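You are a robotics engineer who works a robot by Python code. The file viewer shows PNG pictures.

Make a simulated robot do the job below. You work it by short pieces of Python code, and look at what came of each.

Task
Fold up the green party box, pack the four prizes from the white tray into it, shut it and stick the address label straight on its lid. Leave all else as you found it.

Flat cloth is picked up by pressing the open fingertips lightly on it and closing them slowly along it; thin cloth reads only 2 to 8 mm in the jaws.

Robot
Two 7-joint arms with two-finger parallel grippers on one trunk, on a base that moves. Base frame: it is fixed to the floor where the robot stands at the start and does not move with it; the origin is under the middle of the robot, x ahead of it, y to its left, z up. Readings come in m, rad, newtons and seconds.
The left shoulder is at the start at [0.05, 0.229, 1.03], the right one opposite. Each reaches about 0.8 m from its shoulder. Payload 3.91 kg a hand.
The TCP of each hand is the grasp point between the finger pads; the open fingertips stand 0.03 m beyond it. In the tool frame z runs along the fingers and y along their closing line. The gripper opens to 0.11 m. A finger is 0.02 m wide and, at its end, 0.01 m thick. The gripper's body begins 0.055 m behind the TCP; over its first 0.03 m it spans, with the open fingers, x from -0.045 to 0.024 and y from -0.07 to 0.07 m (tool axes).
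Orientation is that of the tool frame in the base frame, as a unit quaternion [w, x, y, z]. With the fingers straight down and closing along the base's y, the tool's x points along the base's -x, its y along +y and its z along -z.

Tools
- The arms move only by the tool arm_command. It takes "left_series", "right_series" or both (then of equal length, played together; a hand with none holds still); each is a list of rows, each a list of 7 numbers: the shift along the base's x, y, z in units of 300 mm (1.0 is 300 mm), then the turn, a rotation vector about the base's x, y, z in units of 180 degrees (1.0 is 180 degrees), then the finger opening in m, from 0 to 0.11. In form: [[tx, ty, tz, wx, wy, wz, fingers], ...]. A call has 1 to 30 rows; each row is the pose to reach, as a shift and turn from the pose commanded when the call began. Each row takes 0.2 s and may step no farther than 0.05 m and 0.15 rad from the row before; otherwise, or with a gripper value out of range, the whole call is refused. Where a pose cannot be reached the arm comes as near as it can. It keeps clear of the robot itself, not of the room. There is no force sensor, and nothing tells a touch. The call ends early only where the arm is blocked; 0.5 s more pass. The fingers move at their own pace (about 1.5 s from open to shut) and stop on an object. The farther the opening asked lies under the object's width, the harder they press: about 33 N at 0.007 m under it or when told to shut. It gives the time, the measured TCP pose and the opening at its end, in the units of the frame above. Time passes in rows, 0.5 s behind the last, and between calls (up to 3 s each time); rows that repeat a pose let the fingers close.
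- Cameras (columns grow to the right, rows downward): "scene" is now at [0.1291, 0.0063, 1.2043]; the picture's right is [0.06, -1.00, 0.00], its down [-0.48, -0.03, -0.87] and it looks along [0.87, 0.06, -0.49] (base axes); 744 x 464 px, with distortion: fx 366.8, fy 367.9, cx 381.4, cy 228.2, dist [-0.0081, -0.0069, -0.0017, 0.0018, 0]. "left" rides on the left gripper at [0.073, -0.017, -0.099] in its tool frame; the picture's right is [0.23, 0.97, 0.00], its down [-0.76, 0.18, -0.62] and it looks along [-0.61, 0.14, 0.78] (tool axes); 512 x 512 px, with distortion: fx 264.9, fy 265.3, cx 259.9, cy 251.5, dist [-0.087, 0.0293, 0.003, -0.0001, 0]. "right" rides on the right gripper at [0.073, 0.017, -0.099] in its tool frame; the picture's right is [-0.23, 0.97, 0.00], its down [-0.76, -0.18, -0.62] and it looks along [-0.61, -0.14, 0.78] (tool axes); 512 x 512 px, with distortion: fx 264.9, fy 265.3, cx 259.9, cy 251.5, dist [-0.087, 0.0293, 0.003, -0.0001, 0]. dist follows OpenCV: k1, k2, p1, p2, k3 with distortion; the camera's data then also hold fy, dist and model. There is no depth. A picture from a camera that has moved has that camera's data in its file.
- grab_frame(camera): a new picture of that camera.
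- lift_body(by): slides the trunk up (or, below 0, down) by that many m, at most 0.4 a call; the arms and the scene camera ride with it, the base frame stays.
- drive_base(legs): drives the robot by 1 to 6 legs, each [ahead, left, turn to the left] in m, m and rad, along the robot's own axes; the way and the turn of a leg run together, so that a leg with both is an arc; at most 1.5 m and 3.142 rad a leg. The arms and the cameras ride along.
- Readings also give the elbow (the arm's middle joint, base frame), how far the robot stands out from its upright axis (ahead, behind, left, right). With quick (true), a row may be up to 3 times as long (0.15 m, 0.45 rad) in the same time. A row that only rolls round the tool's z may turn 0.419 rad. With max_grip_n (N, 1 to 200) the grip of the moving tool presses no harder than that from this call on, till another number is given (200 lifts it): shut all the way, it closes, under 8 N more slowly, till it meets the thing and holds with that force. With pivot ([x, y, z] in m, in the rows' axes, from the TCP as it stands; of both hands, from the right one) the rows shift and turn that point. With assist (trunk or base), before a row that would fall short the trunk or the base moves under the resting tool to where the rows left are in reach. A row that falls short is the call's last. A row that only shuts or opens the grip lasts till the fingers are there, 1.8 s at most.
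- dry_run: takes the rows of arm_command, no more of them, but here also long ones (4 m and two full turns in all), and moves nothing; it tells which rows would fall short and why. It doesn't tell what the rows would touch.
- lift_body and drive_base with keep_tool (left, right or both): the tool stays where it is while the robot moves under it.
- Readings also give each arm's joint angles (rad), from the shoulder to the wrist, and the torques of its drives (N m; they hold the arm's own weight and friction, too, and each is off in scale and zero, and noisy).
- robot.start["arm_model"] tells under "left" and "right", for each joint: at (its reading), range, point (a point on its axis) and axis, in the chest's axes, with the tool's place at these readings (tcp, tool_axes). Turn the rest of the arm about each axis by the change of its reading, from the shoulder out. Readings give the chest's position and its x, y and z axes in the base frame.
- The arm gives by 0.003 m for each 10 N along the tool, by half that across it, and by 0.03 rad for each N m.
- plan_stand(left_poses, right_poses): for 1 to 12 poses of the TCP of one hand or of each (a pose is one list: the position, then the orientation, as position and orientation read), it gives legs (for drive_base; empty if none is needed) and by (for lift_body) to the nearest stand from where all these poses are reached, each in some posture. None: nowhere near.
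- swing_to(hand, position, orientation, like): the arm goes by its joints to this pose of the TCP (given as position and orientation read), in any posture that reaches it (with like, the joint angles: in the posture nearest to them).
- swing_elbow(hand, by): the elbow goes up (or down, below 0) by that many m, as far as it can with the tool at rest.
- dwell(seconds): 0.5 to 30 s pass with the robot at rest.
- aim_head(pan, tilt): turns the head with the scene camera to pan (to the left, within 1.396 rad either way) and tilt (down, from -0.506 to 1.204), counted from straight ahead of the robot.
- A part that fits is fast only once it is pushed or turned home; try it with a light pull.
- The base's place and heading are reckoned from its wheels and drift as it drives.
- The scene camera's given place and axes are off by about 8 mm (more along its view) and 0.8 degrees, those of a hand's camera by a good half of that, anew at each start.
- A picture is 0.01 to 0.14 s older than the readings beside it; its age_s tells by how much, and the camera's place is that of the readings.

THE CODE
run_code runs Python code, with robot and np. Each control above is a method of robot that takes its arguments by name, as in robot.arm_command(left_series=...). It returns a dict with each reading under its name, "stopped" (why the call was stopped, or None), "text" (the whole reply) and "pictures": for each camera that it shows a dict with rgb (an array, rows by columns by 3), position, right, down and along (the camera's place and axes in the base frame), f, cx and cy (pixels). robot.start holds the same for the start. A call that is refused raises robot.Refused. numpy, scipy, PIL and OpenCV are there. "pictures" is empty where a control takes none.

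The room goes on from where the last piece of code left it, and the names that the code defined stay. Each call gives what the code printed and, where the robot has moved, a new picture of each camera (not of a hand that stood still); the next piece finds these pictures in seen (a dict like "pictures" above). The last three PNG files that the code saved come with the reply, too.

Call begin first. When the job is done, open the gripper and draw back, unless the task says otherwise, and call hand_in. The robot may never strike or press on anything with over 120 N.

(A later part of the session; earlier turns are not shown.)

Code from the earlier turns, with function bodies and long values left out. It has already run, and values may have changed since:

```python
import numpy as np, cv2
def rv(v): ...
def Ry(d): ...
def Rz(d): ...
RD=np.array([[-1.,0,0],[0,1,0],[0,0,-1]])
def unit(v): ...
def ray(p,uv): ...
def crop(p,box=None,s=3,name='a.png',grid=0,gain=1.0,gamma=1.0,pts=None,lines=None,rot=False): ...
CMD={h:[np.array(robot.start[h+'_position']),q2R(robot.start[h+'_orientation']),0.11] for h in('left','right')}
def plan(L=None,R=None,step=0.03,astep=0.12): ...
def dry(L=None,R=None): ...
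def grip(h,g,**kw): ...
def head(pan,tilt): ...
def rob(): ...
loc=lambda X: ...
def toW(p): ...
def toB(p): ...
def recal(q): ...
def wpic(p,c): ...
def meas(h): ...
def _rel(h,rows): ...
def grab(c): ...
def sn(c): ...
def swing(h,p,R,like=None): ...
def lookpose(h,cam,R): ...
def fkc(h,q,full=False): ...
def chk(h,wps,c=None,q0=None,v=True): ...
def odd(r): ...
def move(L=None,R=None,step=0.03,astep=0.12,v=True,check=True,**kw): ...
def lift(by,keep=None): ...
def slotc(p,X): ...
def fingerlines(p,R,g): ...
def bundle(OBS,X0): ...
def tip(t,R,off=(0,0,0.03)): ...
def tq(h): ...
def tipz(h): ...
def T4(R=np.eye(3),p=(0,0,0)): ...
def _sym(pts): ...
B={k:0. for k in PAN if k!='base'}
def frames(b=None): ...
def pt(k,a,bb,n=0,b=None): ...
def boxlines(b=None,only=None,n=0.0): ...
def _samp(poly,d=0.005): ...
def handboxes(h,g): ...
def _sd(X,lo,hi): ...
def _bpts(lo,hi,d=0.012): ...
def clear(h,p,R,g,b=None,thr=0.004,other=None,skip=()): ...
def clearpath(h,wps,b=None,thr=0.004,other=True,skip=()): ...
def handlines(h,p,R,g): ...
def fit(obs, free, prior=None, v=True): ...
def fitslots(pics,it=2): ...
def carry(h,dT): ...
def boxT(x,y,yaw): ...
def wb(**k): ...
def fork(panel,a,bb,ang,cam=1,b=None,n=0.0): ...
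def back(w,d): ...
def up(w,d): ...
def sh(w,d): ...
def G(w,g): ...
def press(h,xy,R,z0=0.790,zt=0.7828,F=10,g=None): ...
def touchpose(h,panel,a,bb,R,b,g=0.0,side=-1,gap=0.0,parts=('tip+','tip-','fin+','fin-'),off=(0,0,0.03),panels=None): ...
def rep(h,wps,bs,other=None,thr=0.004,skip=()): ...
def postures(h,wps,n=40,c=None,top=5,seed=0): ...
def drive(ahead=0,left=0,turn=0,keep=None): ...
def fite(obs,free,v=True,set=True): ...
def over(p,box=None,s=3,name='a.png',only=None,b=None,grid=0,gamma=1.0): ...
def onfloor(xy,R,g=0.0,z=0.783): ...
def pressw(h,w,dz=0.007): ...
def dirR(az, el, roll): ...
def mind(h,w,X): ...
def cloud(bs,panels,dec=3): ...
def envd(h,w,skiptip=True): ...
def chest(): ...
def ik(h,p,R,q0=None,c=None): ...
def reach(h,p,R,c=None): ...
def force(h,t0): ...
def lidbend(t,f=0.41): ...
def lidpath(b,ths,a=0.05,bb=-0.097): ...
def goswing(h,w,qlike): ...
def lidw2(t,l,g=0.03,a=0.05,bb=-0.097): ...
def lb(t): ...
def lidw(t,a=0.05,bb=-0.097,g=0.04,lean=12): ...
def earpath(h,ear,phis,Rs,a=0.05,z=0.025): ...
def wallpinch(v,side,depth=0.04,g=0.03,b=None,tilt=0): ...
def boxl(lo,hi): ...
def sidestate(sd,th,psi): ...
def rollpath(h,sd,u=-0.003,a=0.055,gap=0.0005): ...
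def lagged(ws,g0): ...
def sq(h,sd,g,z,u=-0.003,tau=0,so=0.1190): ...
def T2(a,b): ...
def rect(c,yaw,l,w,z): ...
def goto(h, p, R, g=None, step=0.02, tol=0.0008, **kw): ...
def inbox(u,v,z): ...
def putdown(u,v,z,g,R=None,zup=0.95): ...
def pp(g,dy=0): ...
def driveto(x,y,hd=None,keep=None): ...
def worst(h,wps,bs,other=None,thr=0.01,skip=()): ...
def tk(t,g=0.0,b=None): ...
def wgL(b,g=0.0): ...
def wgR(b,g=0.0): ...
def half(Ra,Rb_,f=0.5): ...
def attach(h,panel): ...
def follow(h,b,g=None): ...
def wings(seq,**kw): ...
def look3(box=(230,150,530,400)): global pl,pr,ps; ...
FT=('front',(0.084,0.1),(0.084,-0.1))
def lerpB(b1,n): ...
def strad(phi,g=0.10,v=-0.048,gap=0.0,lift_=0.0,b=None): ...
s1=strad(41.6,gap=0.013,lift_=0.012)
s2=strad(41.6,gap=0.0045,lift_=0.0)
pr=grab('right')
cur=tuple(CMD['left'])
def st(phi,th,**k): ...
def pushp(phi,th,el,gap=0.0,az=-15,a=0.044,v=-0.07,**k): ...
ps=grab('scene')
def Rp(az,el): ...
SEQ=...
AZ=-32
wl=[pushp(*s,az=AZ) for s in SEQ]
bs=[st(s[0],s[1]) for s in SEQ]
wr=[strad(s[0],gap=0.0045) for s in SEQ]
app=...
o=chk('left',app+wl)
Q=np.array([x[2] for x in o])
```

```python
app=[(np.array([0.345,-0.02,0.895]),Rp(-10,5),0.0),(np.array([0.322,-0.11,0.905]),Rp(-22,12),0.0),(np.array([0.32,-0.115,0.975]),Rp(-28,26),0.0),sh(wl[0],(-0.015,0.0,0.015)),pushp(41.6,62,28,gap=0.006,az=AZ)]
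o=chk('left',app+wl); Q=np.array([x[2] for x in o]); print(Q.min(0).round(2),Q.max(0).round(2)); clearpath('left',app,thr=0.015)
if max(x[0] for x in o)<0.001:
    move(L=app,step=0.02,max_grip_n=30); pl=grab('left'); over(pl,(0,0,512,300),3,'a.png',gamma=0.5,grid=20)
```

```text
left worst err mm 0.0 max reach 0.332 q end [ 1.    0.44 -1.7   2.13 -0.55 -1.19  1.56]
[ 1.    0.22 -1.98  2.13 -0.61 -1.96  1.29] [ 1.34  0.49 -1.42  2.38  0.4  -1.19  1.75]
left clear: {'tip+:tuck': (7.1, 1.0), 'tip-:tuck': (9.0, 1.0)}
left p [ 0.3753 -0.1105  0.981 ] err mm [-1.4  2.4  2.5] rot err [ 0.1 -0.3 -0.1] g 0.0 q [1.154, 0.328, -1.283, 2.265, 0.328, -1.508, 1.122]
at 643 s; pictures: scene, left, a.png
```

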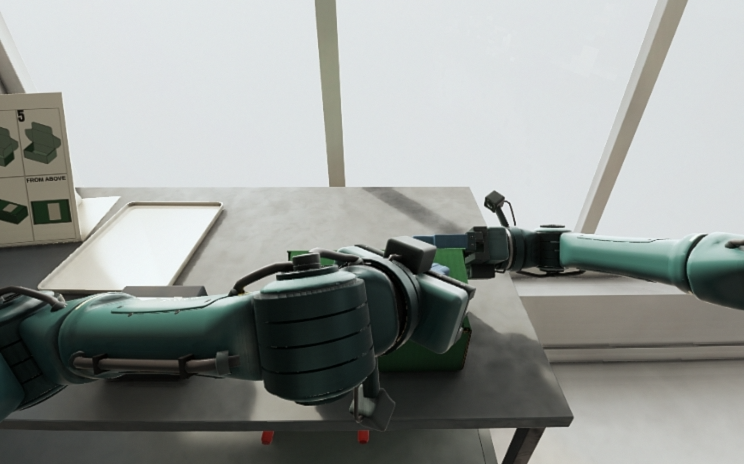

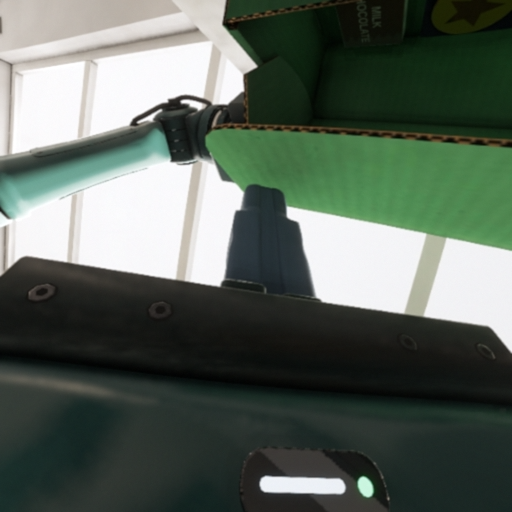

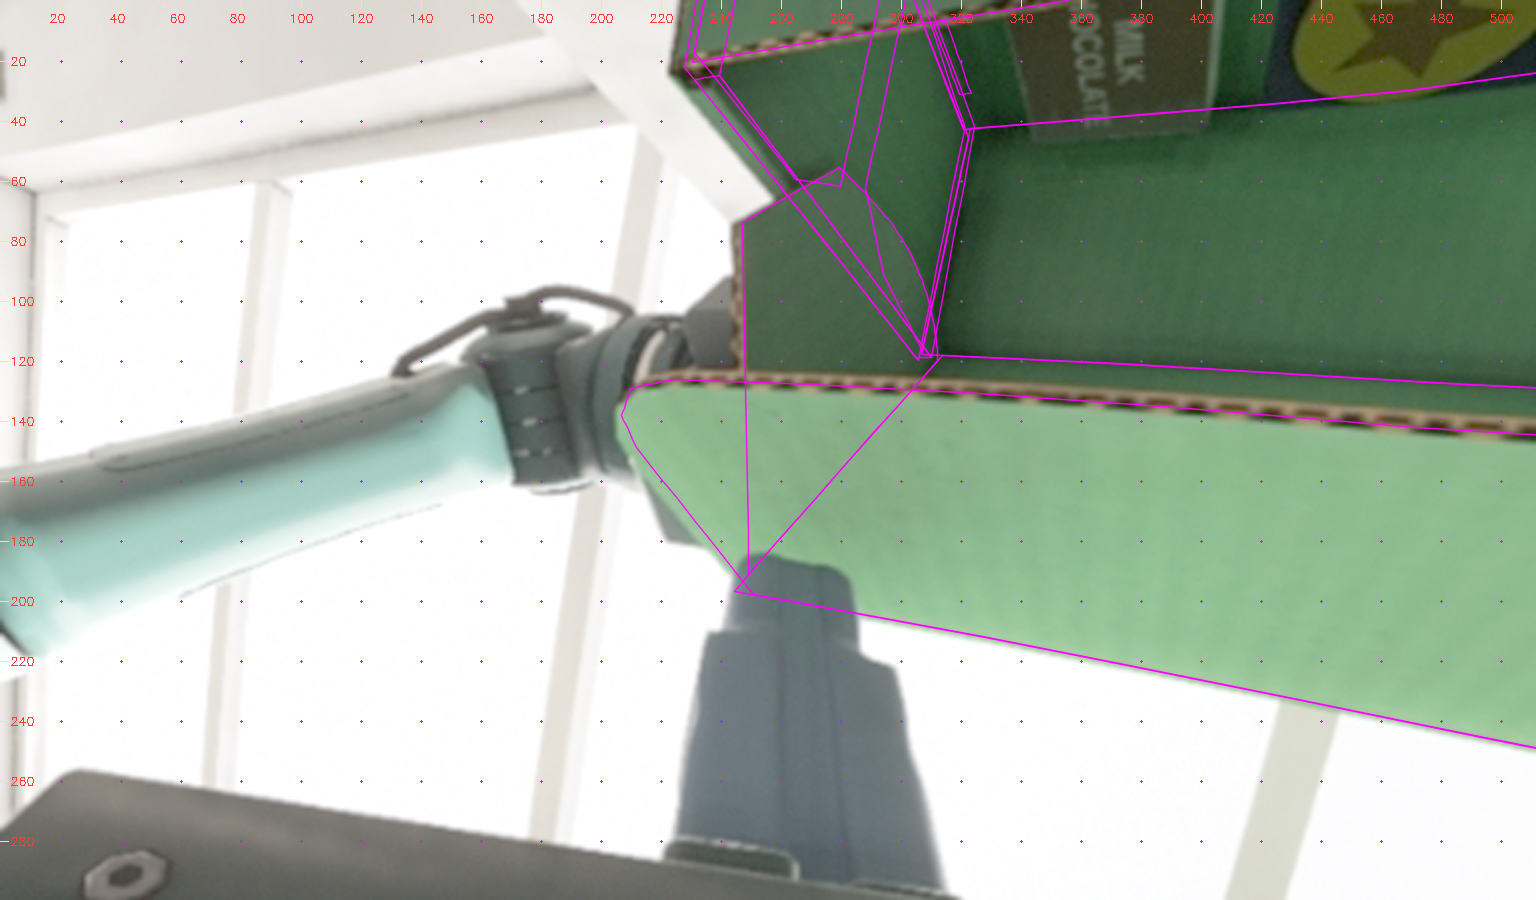

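```python
move(L=wl[:7],R=wr[:7],step=0.008,astep=0.08); B.update(bs[6])
pl=grab('left'); over(pl,(100,0,512,300),3.5,'a.png',gamma=0.5,grid=20); ps=grab('scene'); pr=grab('right')
over(ps,(230,150,530,400),3,'c.png',gamma=0.6); over(pr,(60,0,460,300),3,'b.png',gamma=0.6);
```

```text
left p [ 0.3842 -0.1105  0.918 ] err mm [-3.2  0.4  2.5] rot err [ 0.3 -0.1 -0.2] g 0.0 q [0.881, 0.44, -1.499, 2.185, -0.457, -1.148, 1.344]
right p [ 0.532  -0.1324  0.8932] err mm [-0.4 -0.8  0.7] rot err [ 0.2 -0.3  0. ] g 0.1 q [1.436, 0.468, -2.079, 0.927, -2.681, -1.246, 1.726]
at 645 s; pictures: scene, right, left, a.png, c.png, b.png
```

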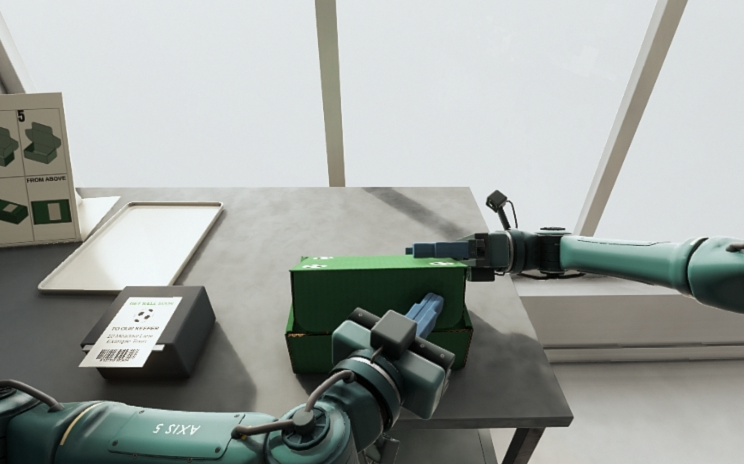

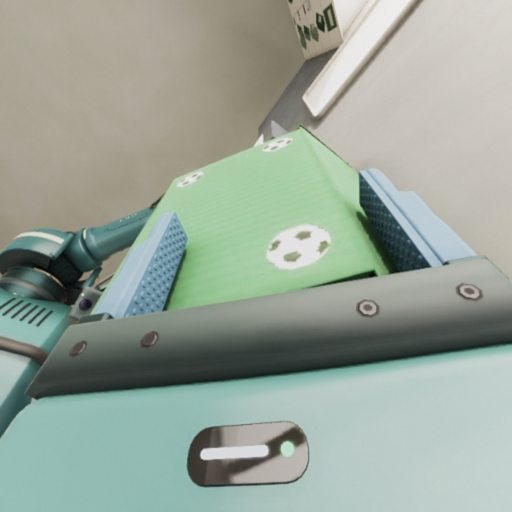

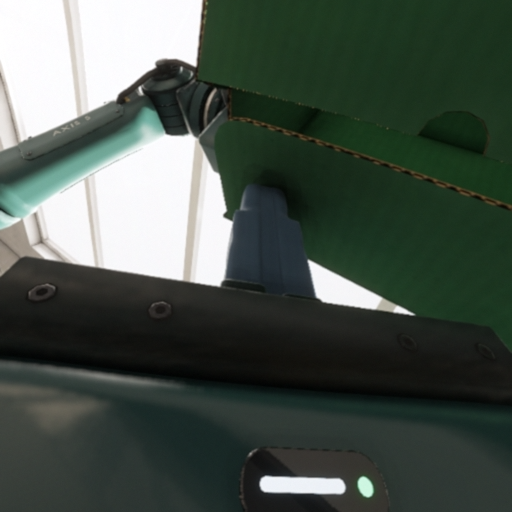

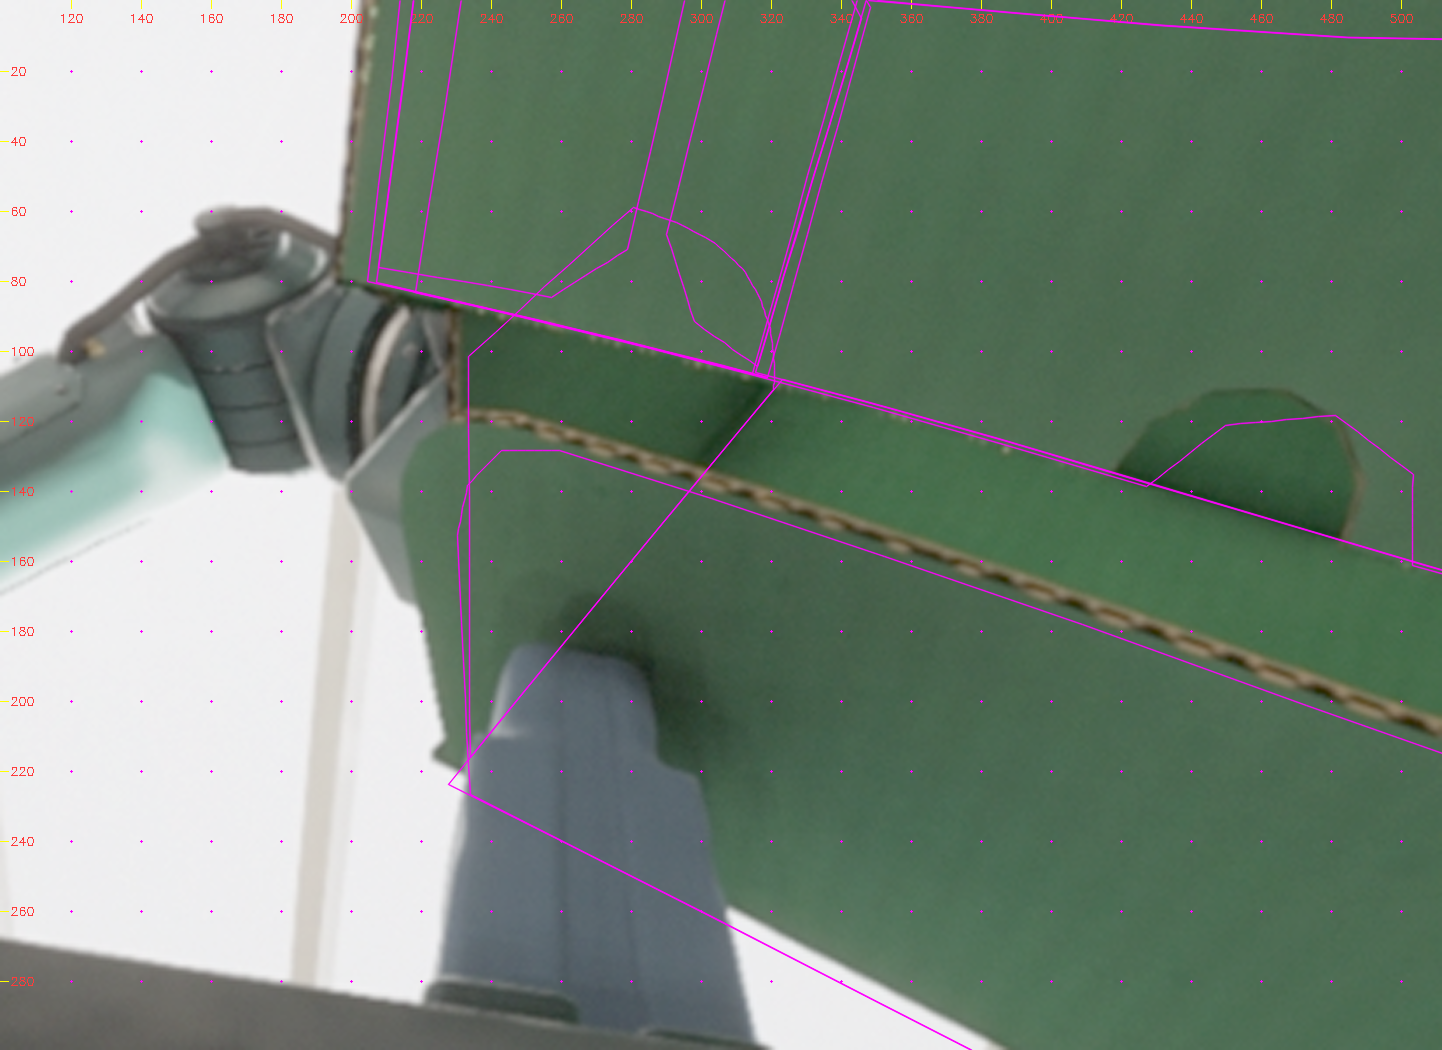

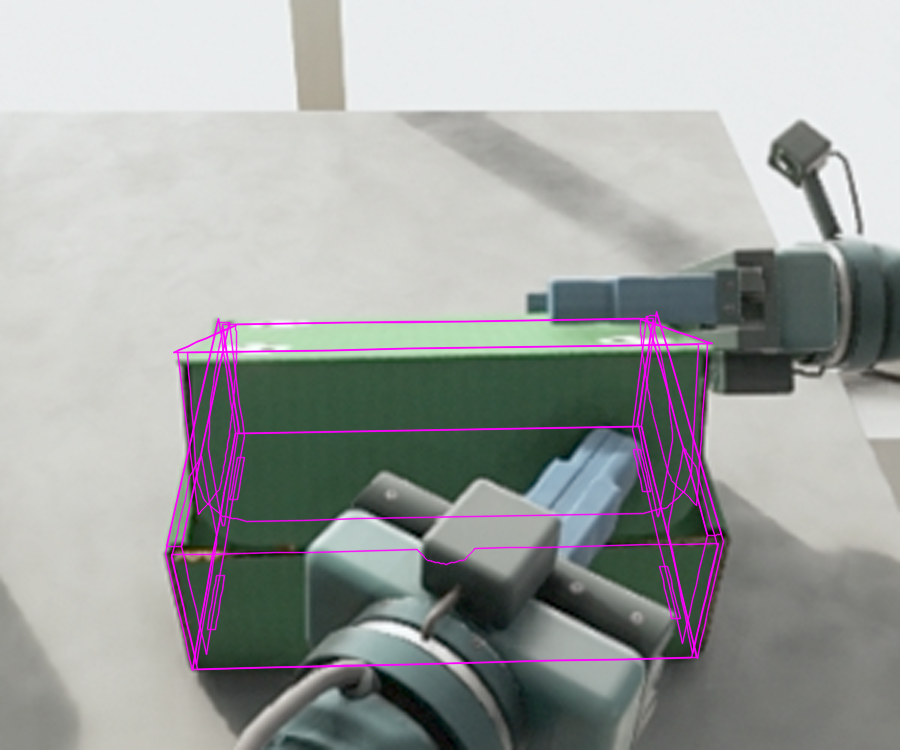

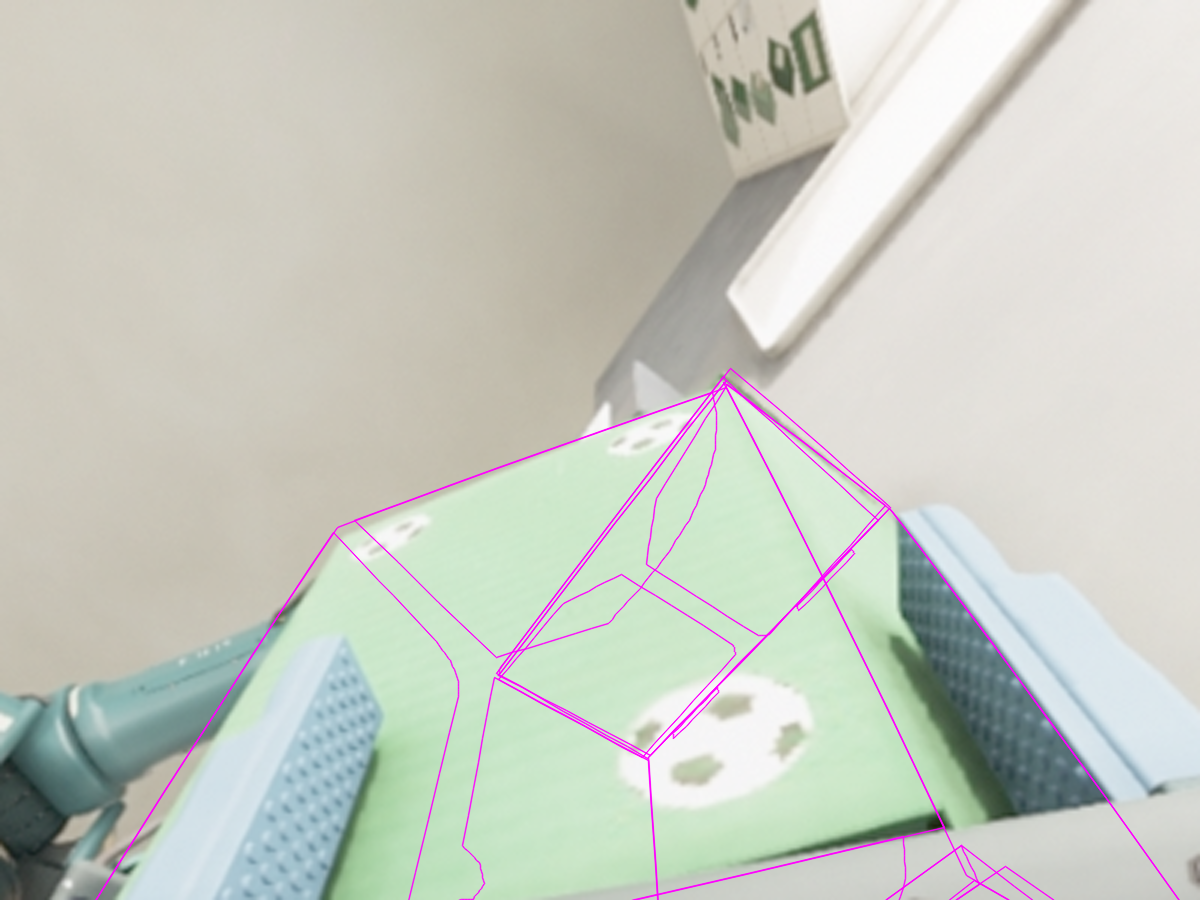

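```python
TT=('tuck',(0.0745,0.08),(0.0745,-0.08))
obs=[(pl,TT,(250,119.5)),(pl,TT,(505,204.5)),(pl,('tuck',(0,-0.101),(0.056,-0.101),-0.0012),(215,150)),(pl,('tuck',(0,-0.101),(0.056,-0.101),-0.0012),(227,210)),
 (pl,('lid',0.151,-0.1065,-0.0012),(223.5,216)),(pl,('tuck',(0,0.1),(0,-0.1),-0.0012),(307,258.5)),(pl,('tuck',(0,0.1),(0,-0.1),-0.0012),(390,300)),
 (pl,FT,(240,88.5)),(pl,FT,(410,135)),(pl,('front',0.084,0),(452,145)),(pl,('sR',0.084,-0.0775,-0.0012),(195.5,79)),
 (ps,('lid',0.15,0.1065,-0.001),(289,270.3)),(ps,('lid',0.15,-0.1065,-0.001),(467,267.3)),(ps,FT,(295,335)),(ps,FT,(467,331.5)),
 (pr,('lid',0.15,0.1065,-0.0012),(175,178.5)),(pr,('lid',0,0.1065,-0.0012),(299,128)),(pr,('lid',0,-0.1065,-0.0012),(372,269))]
fite(obs,['x','y','yaw','back','lid','tuck','front'])
def gapinfo():
    Fi=np.linalg.inv(frames()['base']); H=Fi@np.r_[pt('back',0.0825,0),1]; T=Fi@np.r_[pt('tuck',0.0745,0,-0.00125),1]; W=Fi@np.r_[pt('front',0.084,0,0.00125),1]
    print('phi %.1f'%(180-B['back']-B['lid']),'tip',T[[0,2]].round(4),'wall',W[[0,2]].round(4),'r tip %.4f r wall %.4f'%(np.linalg.norm((T-H)[:3]),np.linalg.norm((W-H)[:3])))
gapinfo()
over(pl,(100,0,512,300),3,'a.png',gamma=0.5); crop(ps,(270,230,490,390),6,'b.png',gamma=0.5,grid=10);
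```

```text
{'x': 0.4792, 'y': -0.0564, 'yaw': 2.3799, 'back': 89.4365, 'lid': 58.4695, 'tuck': 97.1915, 'front': 91.0039} res [ 0.7  0.9 -2.1 -0.4  0.   1.4  0.6  1.6 -1.5 -1.3  1.4  4.9 -0.4  1.   0.1  3.4  1.7  1.5  0.1 -2.  -1.4  3.8  1.1  1.4  4.9  2.3]
phi 32.1 tip [-0.0828  0.0951] wall [-0.0733  0.084 ] r tip 0.1601 r wall 0.1501
at 645 s; pictures: a.png, b.png
```

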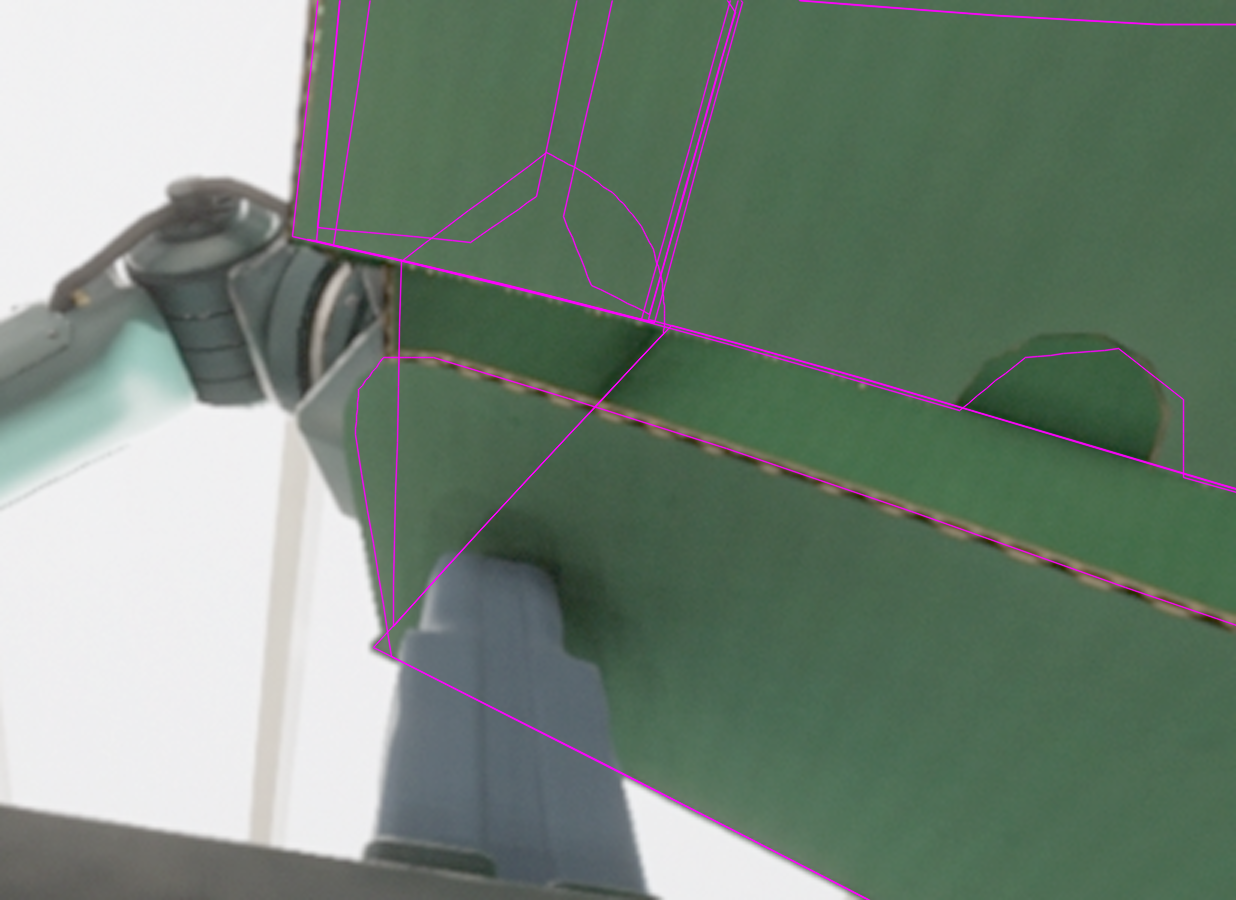

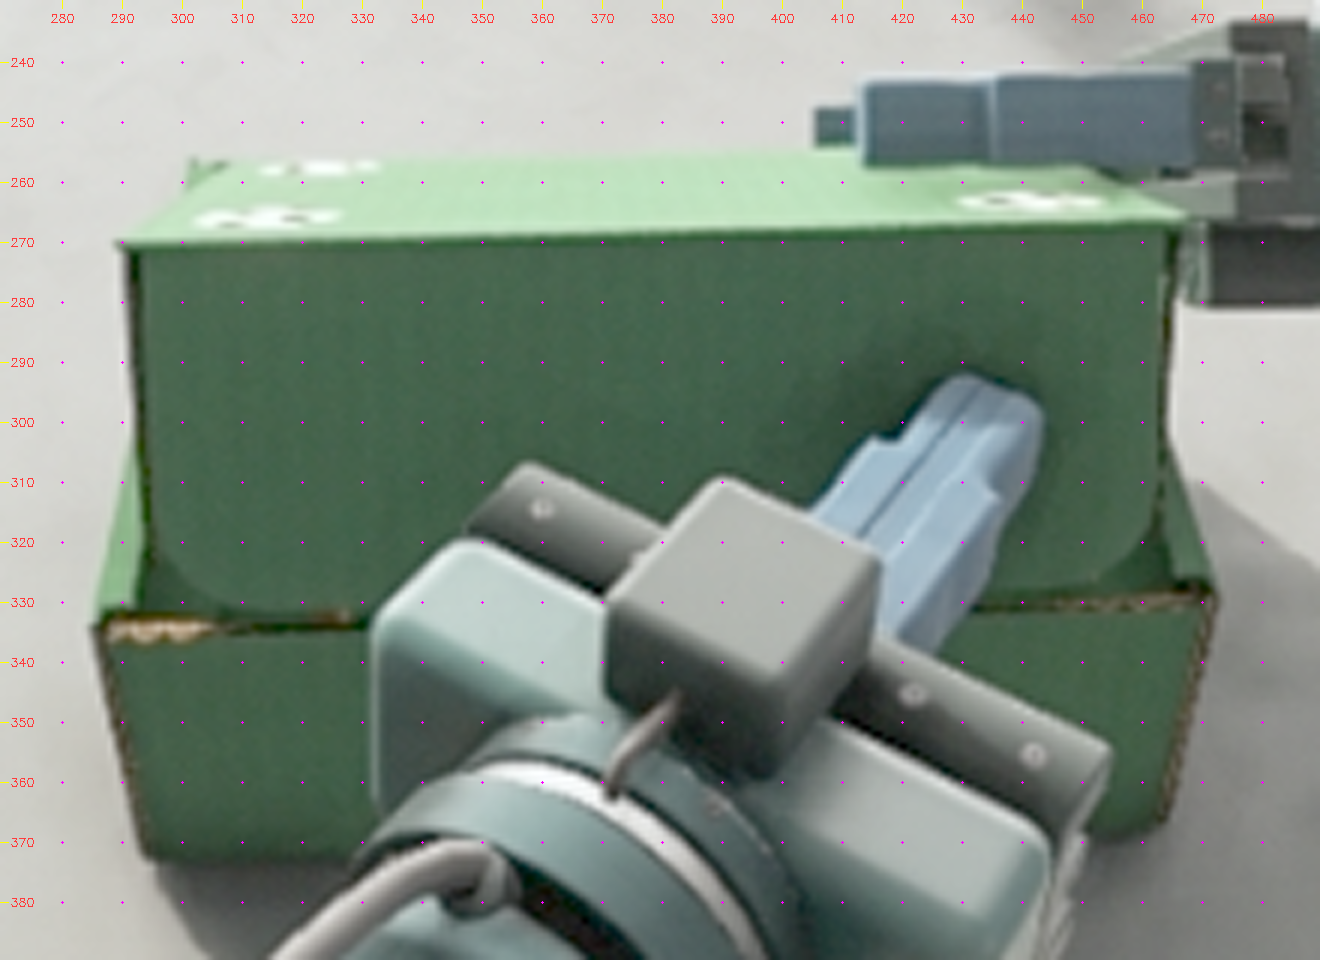

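```python
t0l=tq('left'); move(L=[(CMD['left'][0]+[0.008,0,-0.002],None,None)],step=0.004)
def look4():
    global pl,ps,pr
    pl=grab('left'); ps=grab('scene'); pr=grab('right')
    crop(pl,(100,0,512,300),3.5,'a.png',gamma=0.5,grid=20); crop(ps,(270,230,490,390),6,'b.png',gamma=0.5,grid=10); crop(pr,(100,100,420,300),4,'c.png',gamma=0.8,grid=20)
look4()
```

```text
left p [ 0.393  -0.1098  0.9145] err mm [-2.4  1.1  1. ] rot err [ 0.4  0.1 -0.2] g 0.0 q [0.899, 0.443, -1.503, 2.159, -0.447, -1.126, 1.363]
at 646 s; pictures: scene, left, a.png, b.png, c.png
```

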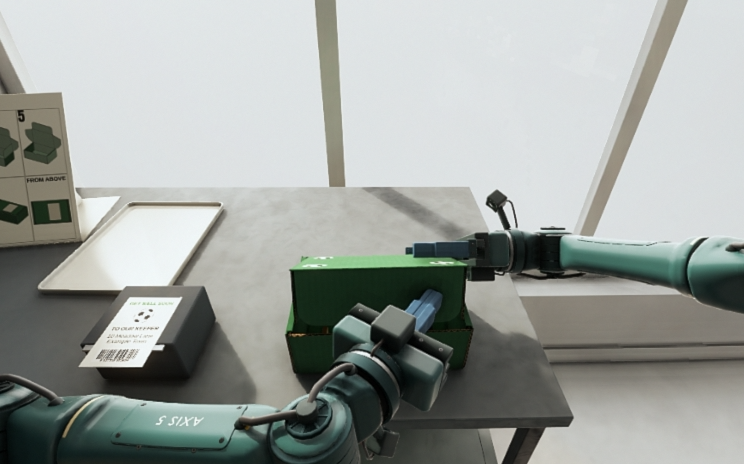

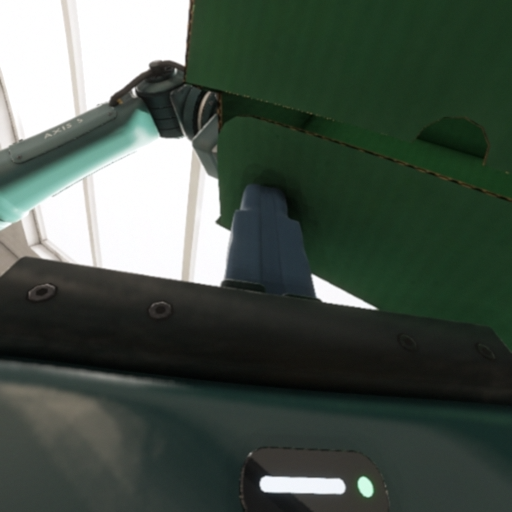

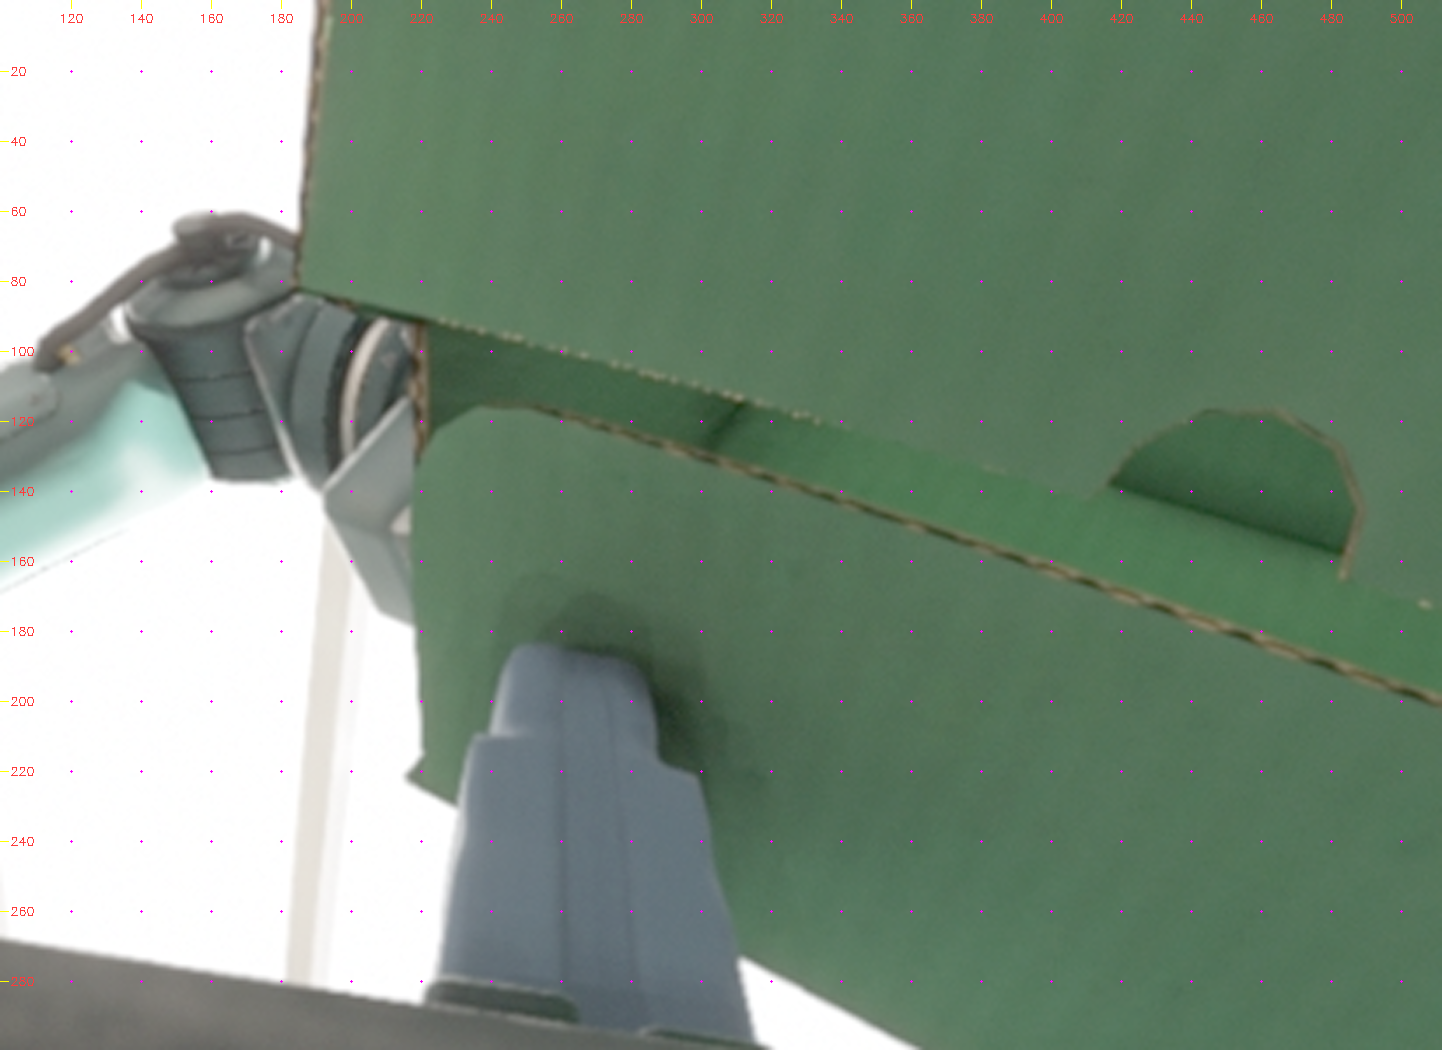

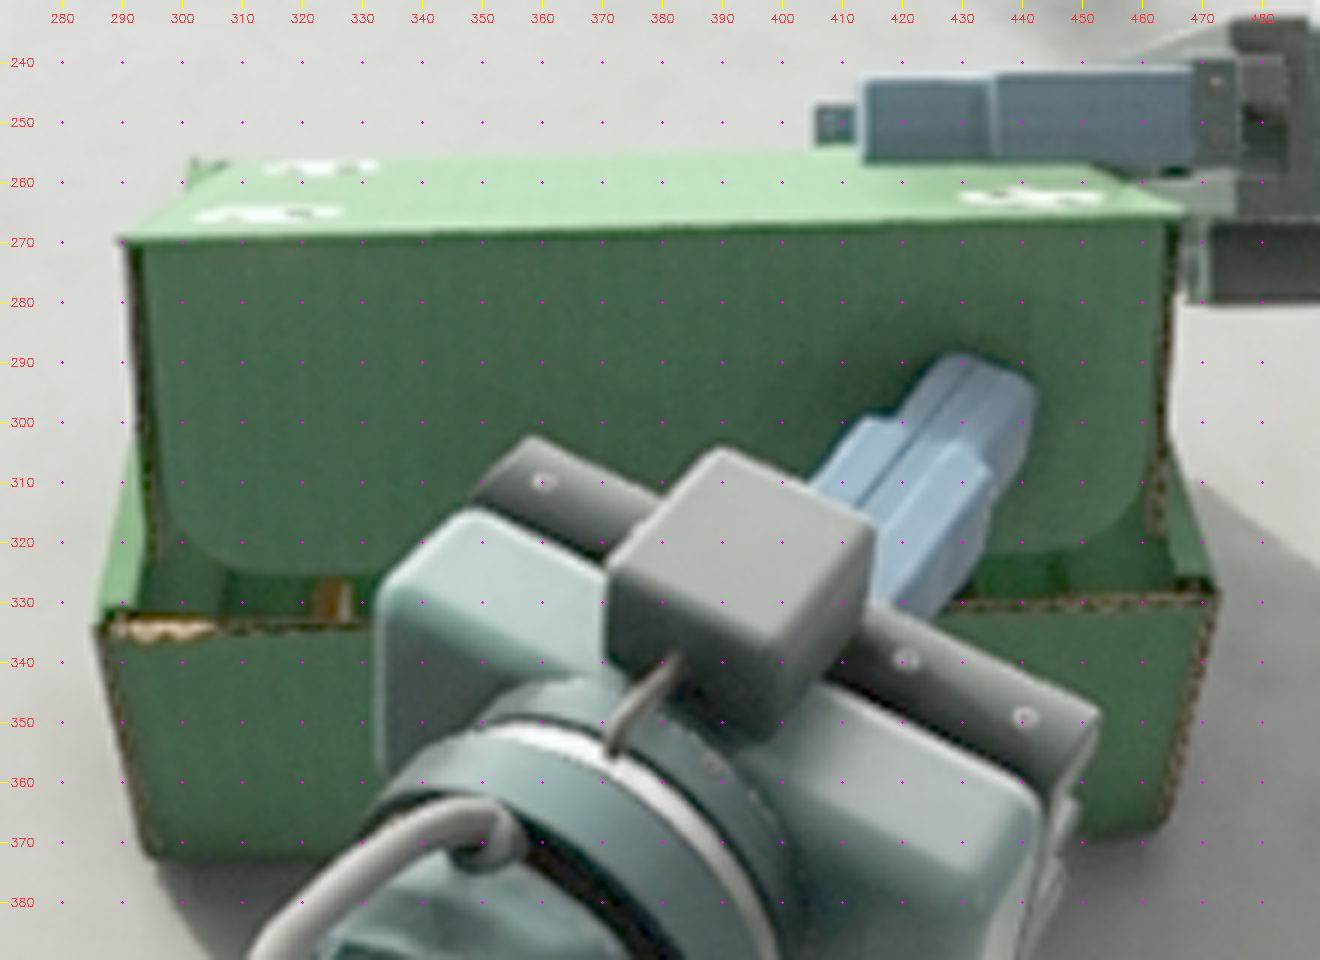

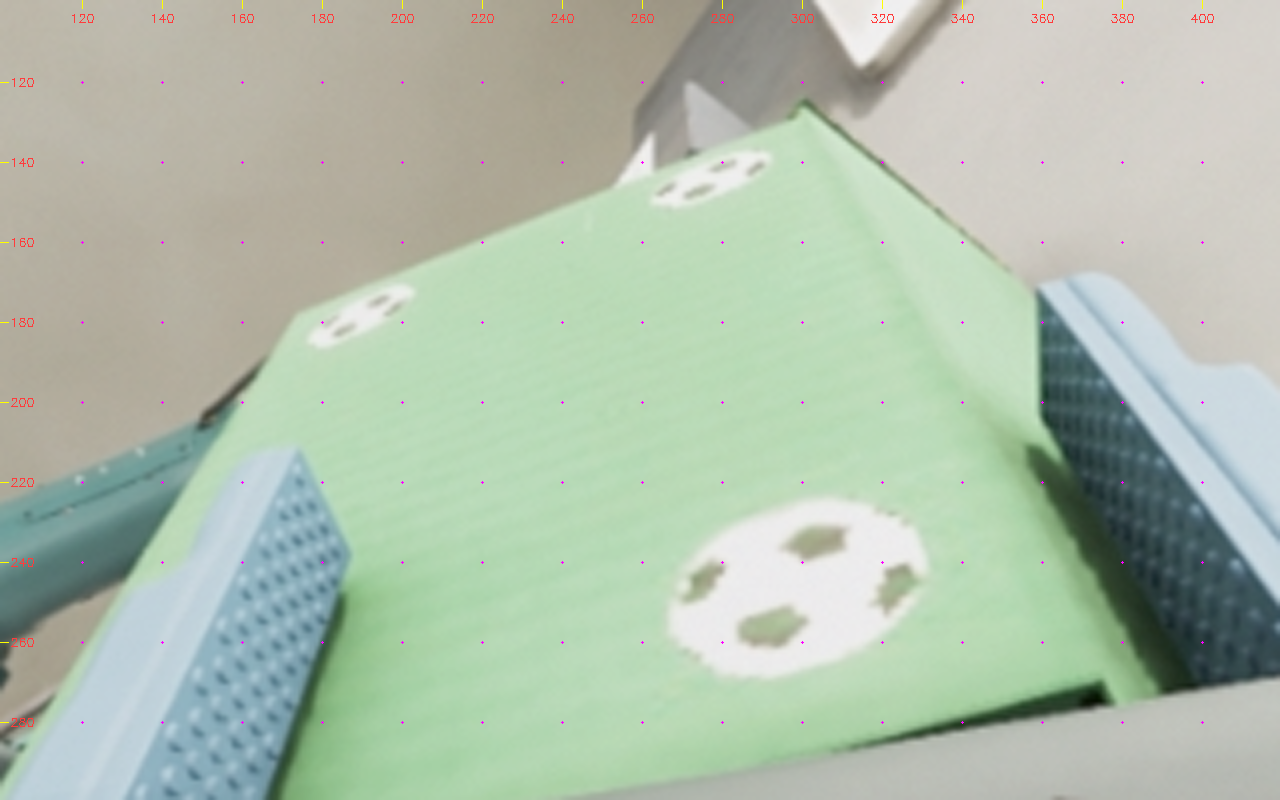

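```python
def line2(obs):
    # a line parallel to the box's v axis, seen in two pictures: its (u,z) in the base panel's frame
    Fi=np.linalg.inv(frames()['base']); A=[];b=[]
    for p,uv in obs:
        o=(Fi@np.r_[p['position'],1])[[0,2]]; d=(Fi[:3,:3]@ray(p,uv)[0])[[0,2]]; n=unit(np.array([-d[1],d[0]])); A.append(n); b.append(n@o)
    return np.linalg.lstsq(np.array(A),np.array(b),rcond=None)[0]
B['yaw']=2.1
T=line2([(ps,(445,321.7)),(pl,(300,129.5))]); W=line2([(ps,(445,329.0)),(pl,(300,111))]); Wo=line2([(ps,(445,331.3)),(pl,(300,110))]); C=line2([(ps,(445,267)),(pl,(330,283))])
print('tip',T,'wall inner',W,'outer',Wo,'crease',C, 'tuck dir',np.degrees(np.arctan2(*(T-C)[::-1])),np.linalg.norm(T-C))
```

```text
tip [-0.0655  0.0897] wall inner [-0.0712  0.0826] outer [-0.0745  0.0822] crease [-0.046   0.1641] tuck dir -104.67902675818861 0.07691375136633868
at 646 s; pictures: none, as the robot has not moved
```

```python
B.update(x=0.4825,y=-0.056,yaw=1.9,back=91,lid=55.5,tuck=108,front=89.5)
Hh=pt('back',0.0825,0); ax=frames()['base'][:3,1]
tl=CMD['left'][0]+CMD['left'][1][:,2]*0.03; Rl=CMD['left'][1]
wl=[];wr=[]
for d in (2,4,6,8,10):
    Q=rv(-ax*np.radians(d)); wl.append((tip(Hh+Q@(tl-Hh)+np.array([-0.00015*d,0,0]),Rl),Rl,0.0)); wr.append(strad(34.5-d,gap=0.0035))
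print(tl,wl[-1][0]+Rl[:,2]*0.03, CMD['right'][0], strad(35,gap=0.0035)[0])
print(clear('left',*wl[-1],st(23.5,107),thr=0.015))
move(L=wl,R=wr,step=0.006); B.update(lid=65.5)
look4()
```

```text
[ 0.4207 -0.1266  0.9104] [ 0.4135 -0.1268  0.8856] [ 0.5323 -0.1316  0.8925] [ 0.533  -0.1324  0.893 ]
{'tip+:front': 9.0, 'fin+:front': 10.4, 'tip-:front': 8.5, 'tip+:tuck': -2.5, 'fin+:tuck': 11.6, 'tip-:tuck': 2.6}
left p [ 0.3874 -0.1109  0.8903] err mm [-0.7  0.1  1.5] rot err [ 0.3 -0.1 -0.2] g 0.0 q [0.84, 0.445, -1.531, 2.124, -0.539, -1.1, 1.401]
right p [ 0.5271 -0.1344  0.8883] err mm [ 0.1 -1.8  0.7] rot err [-0.2 -0.2 -0.2] g 0.1001 q [1.452, 0.473, -2.126, 0.953, -2.644, -1.244, 1.525]
at 648 s; pictures: scene, right, left, a.png, b.png, c.png
```

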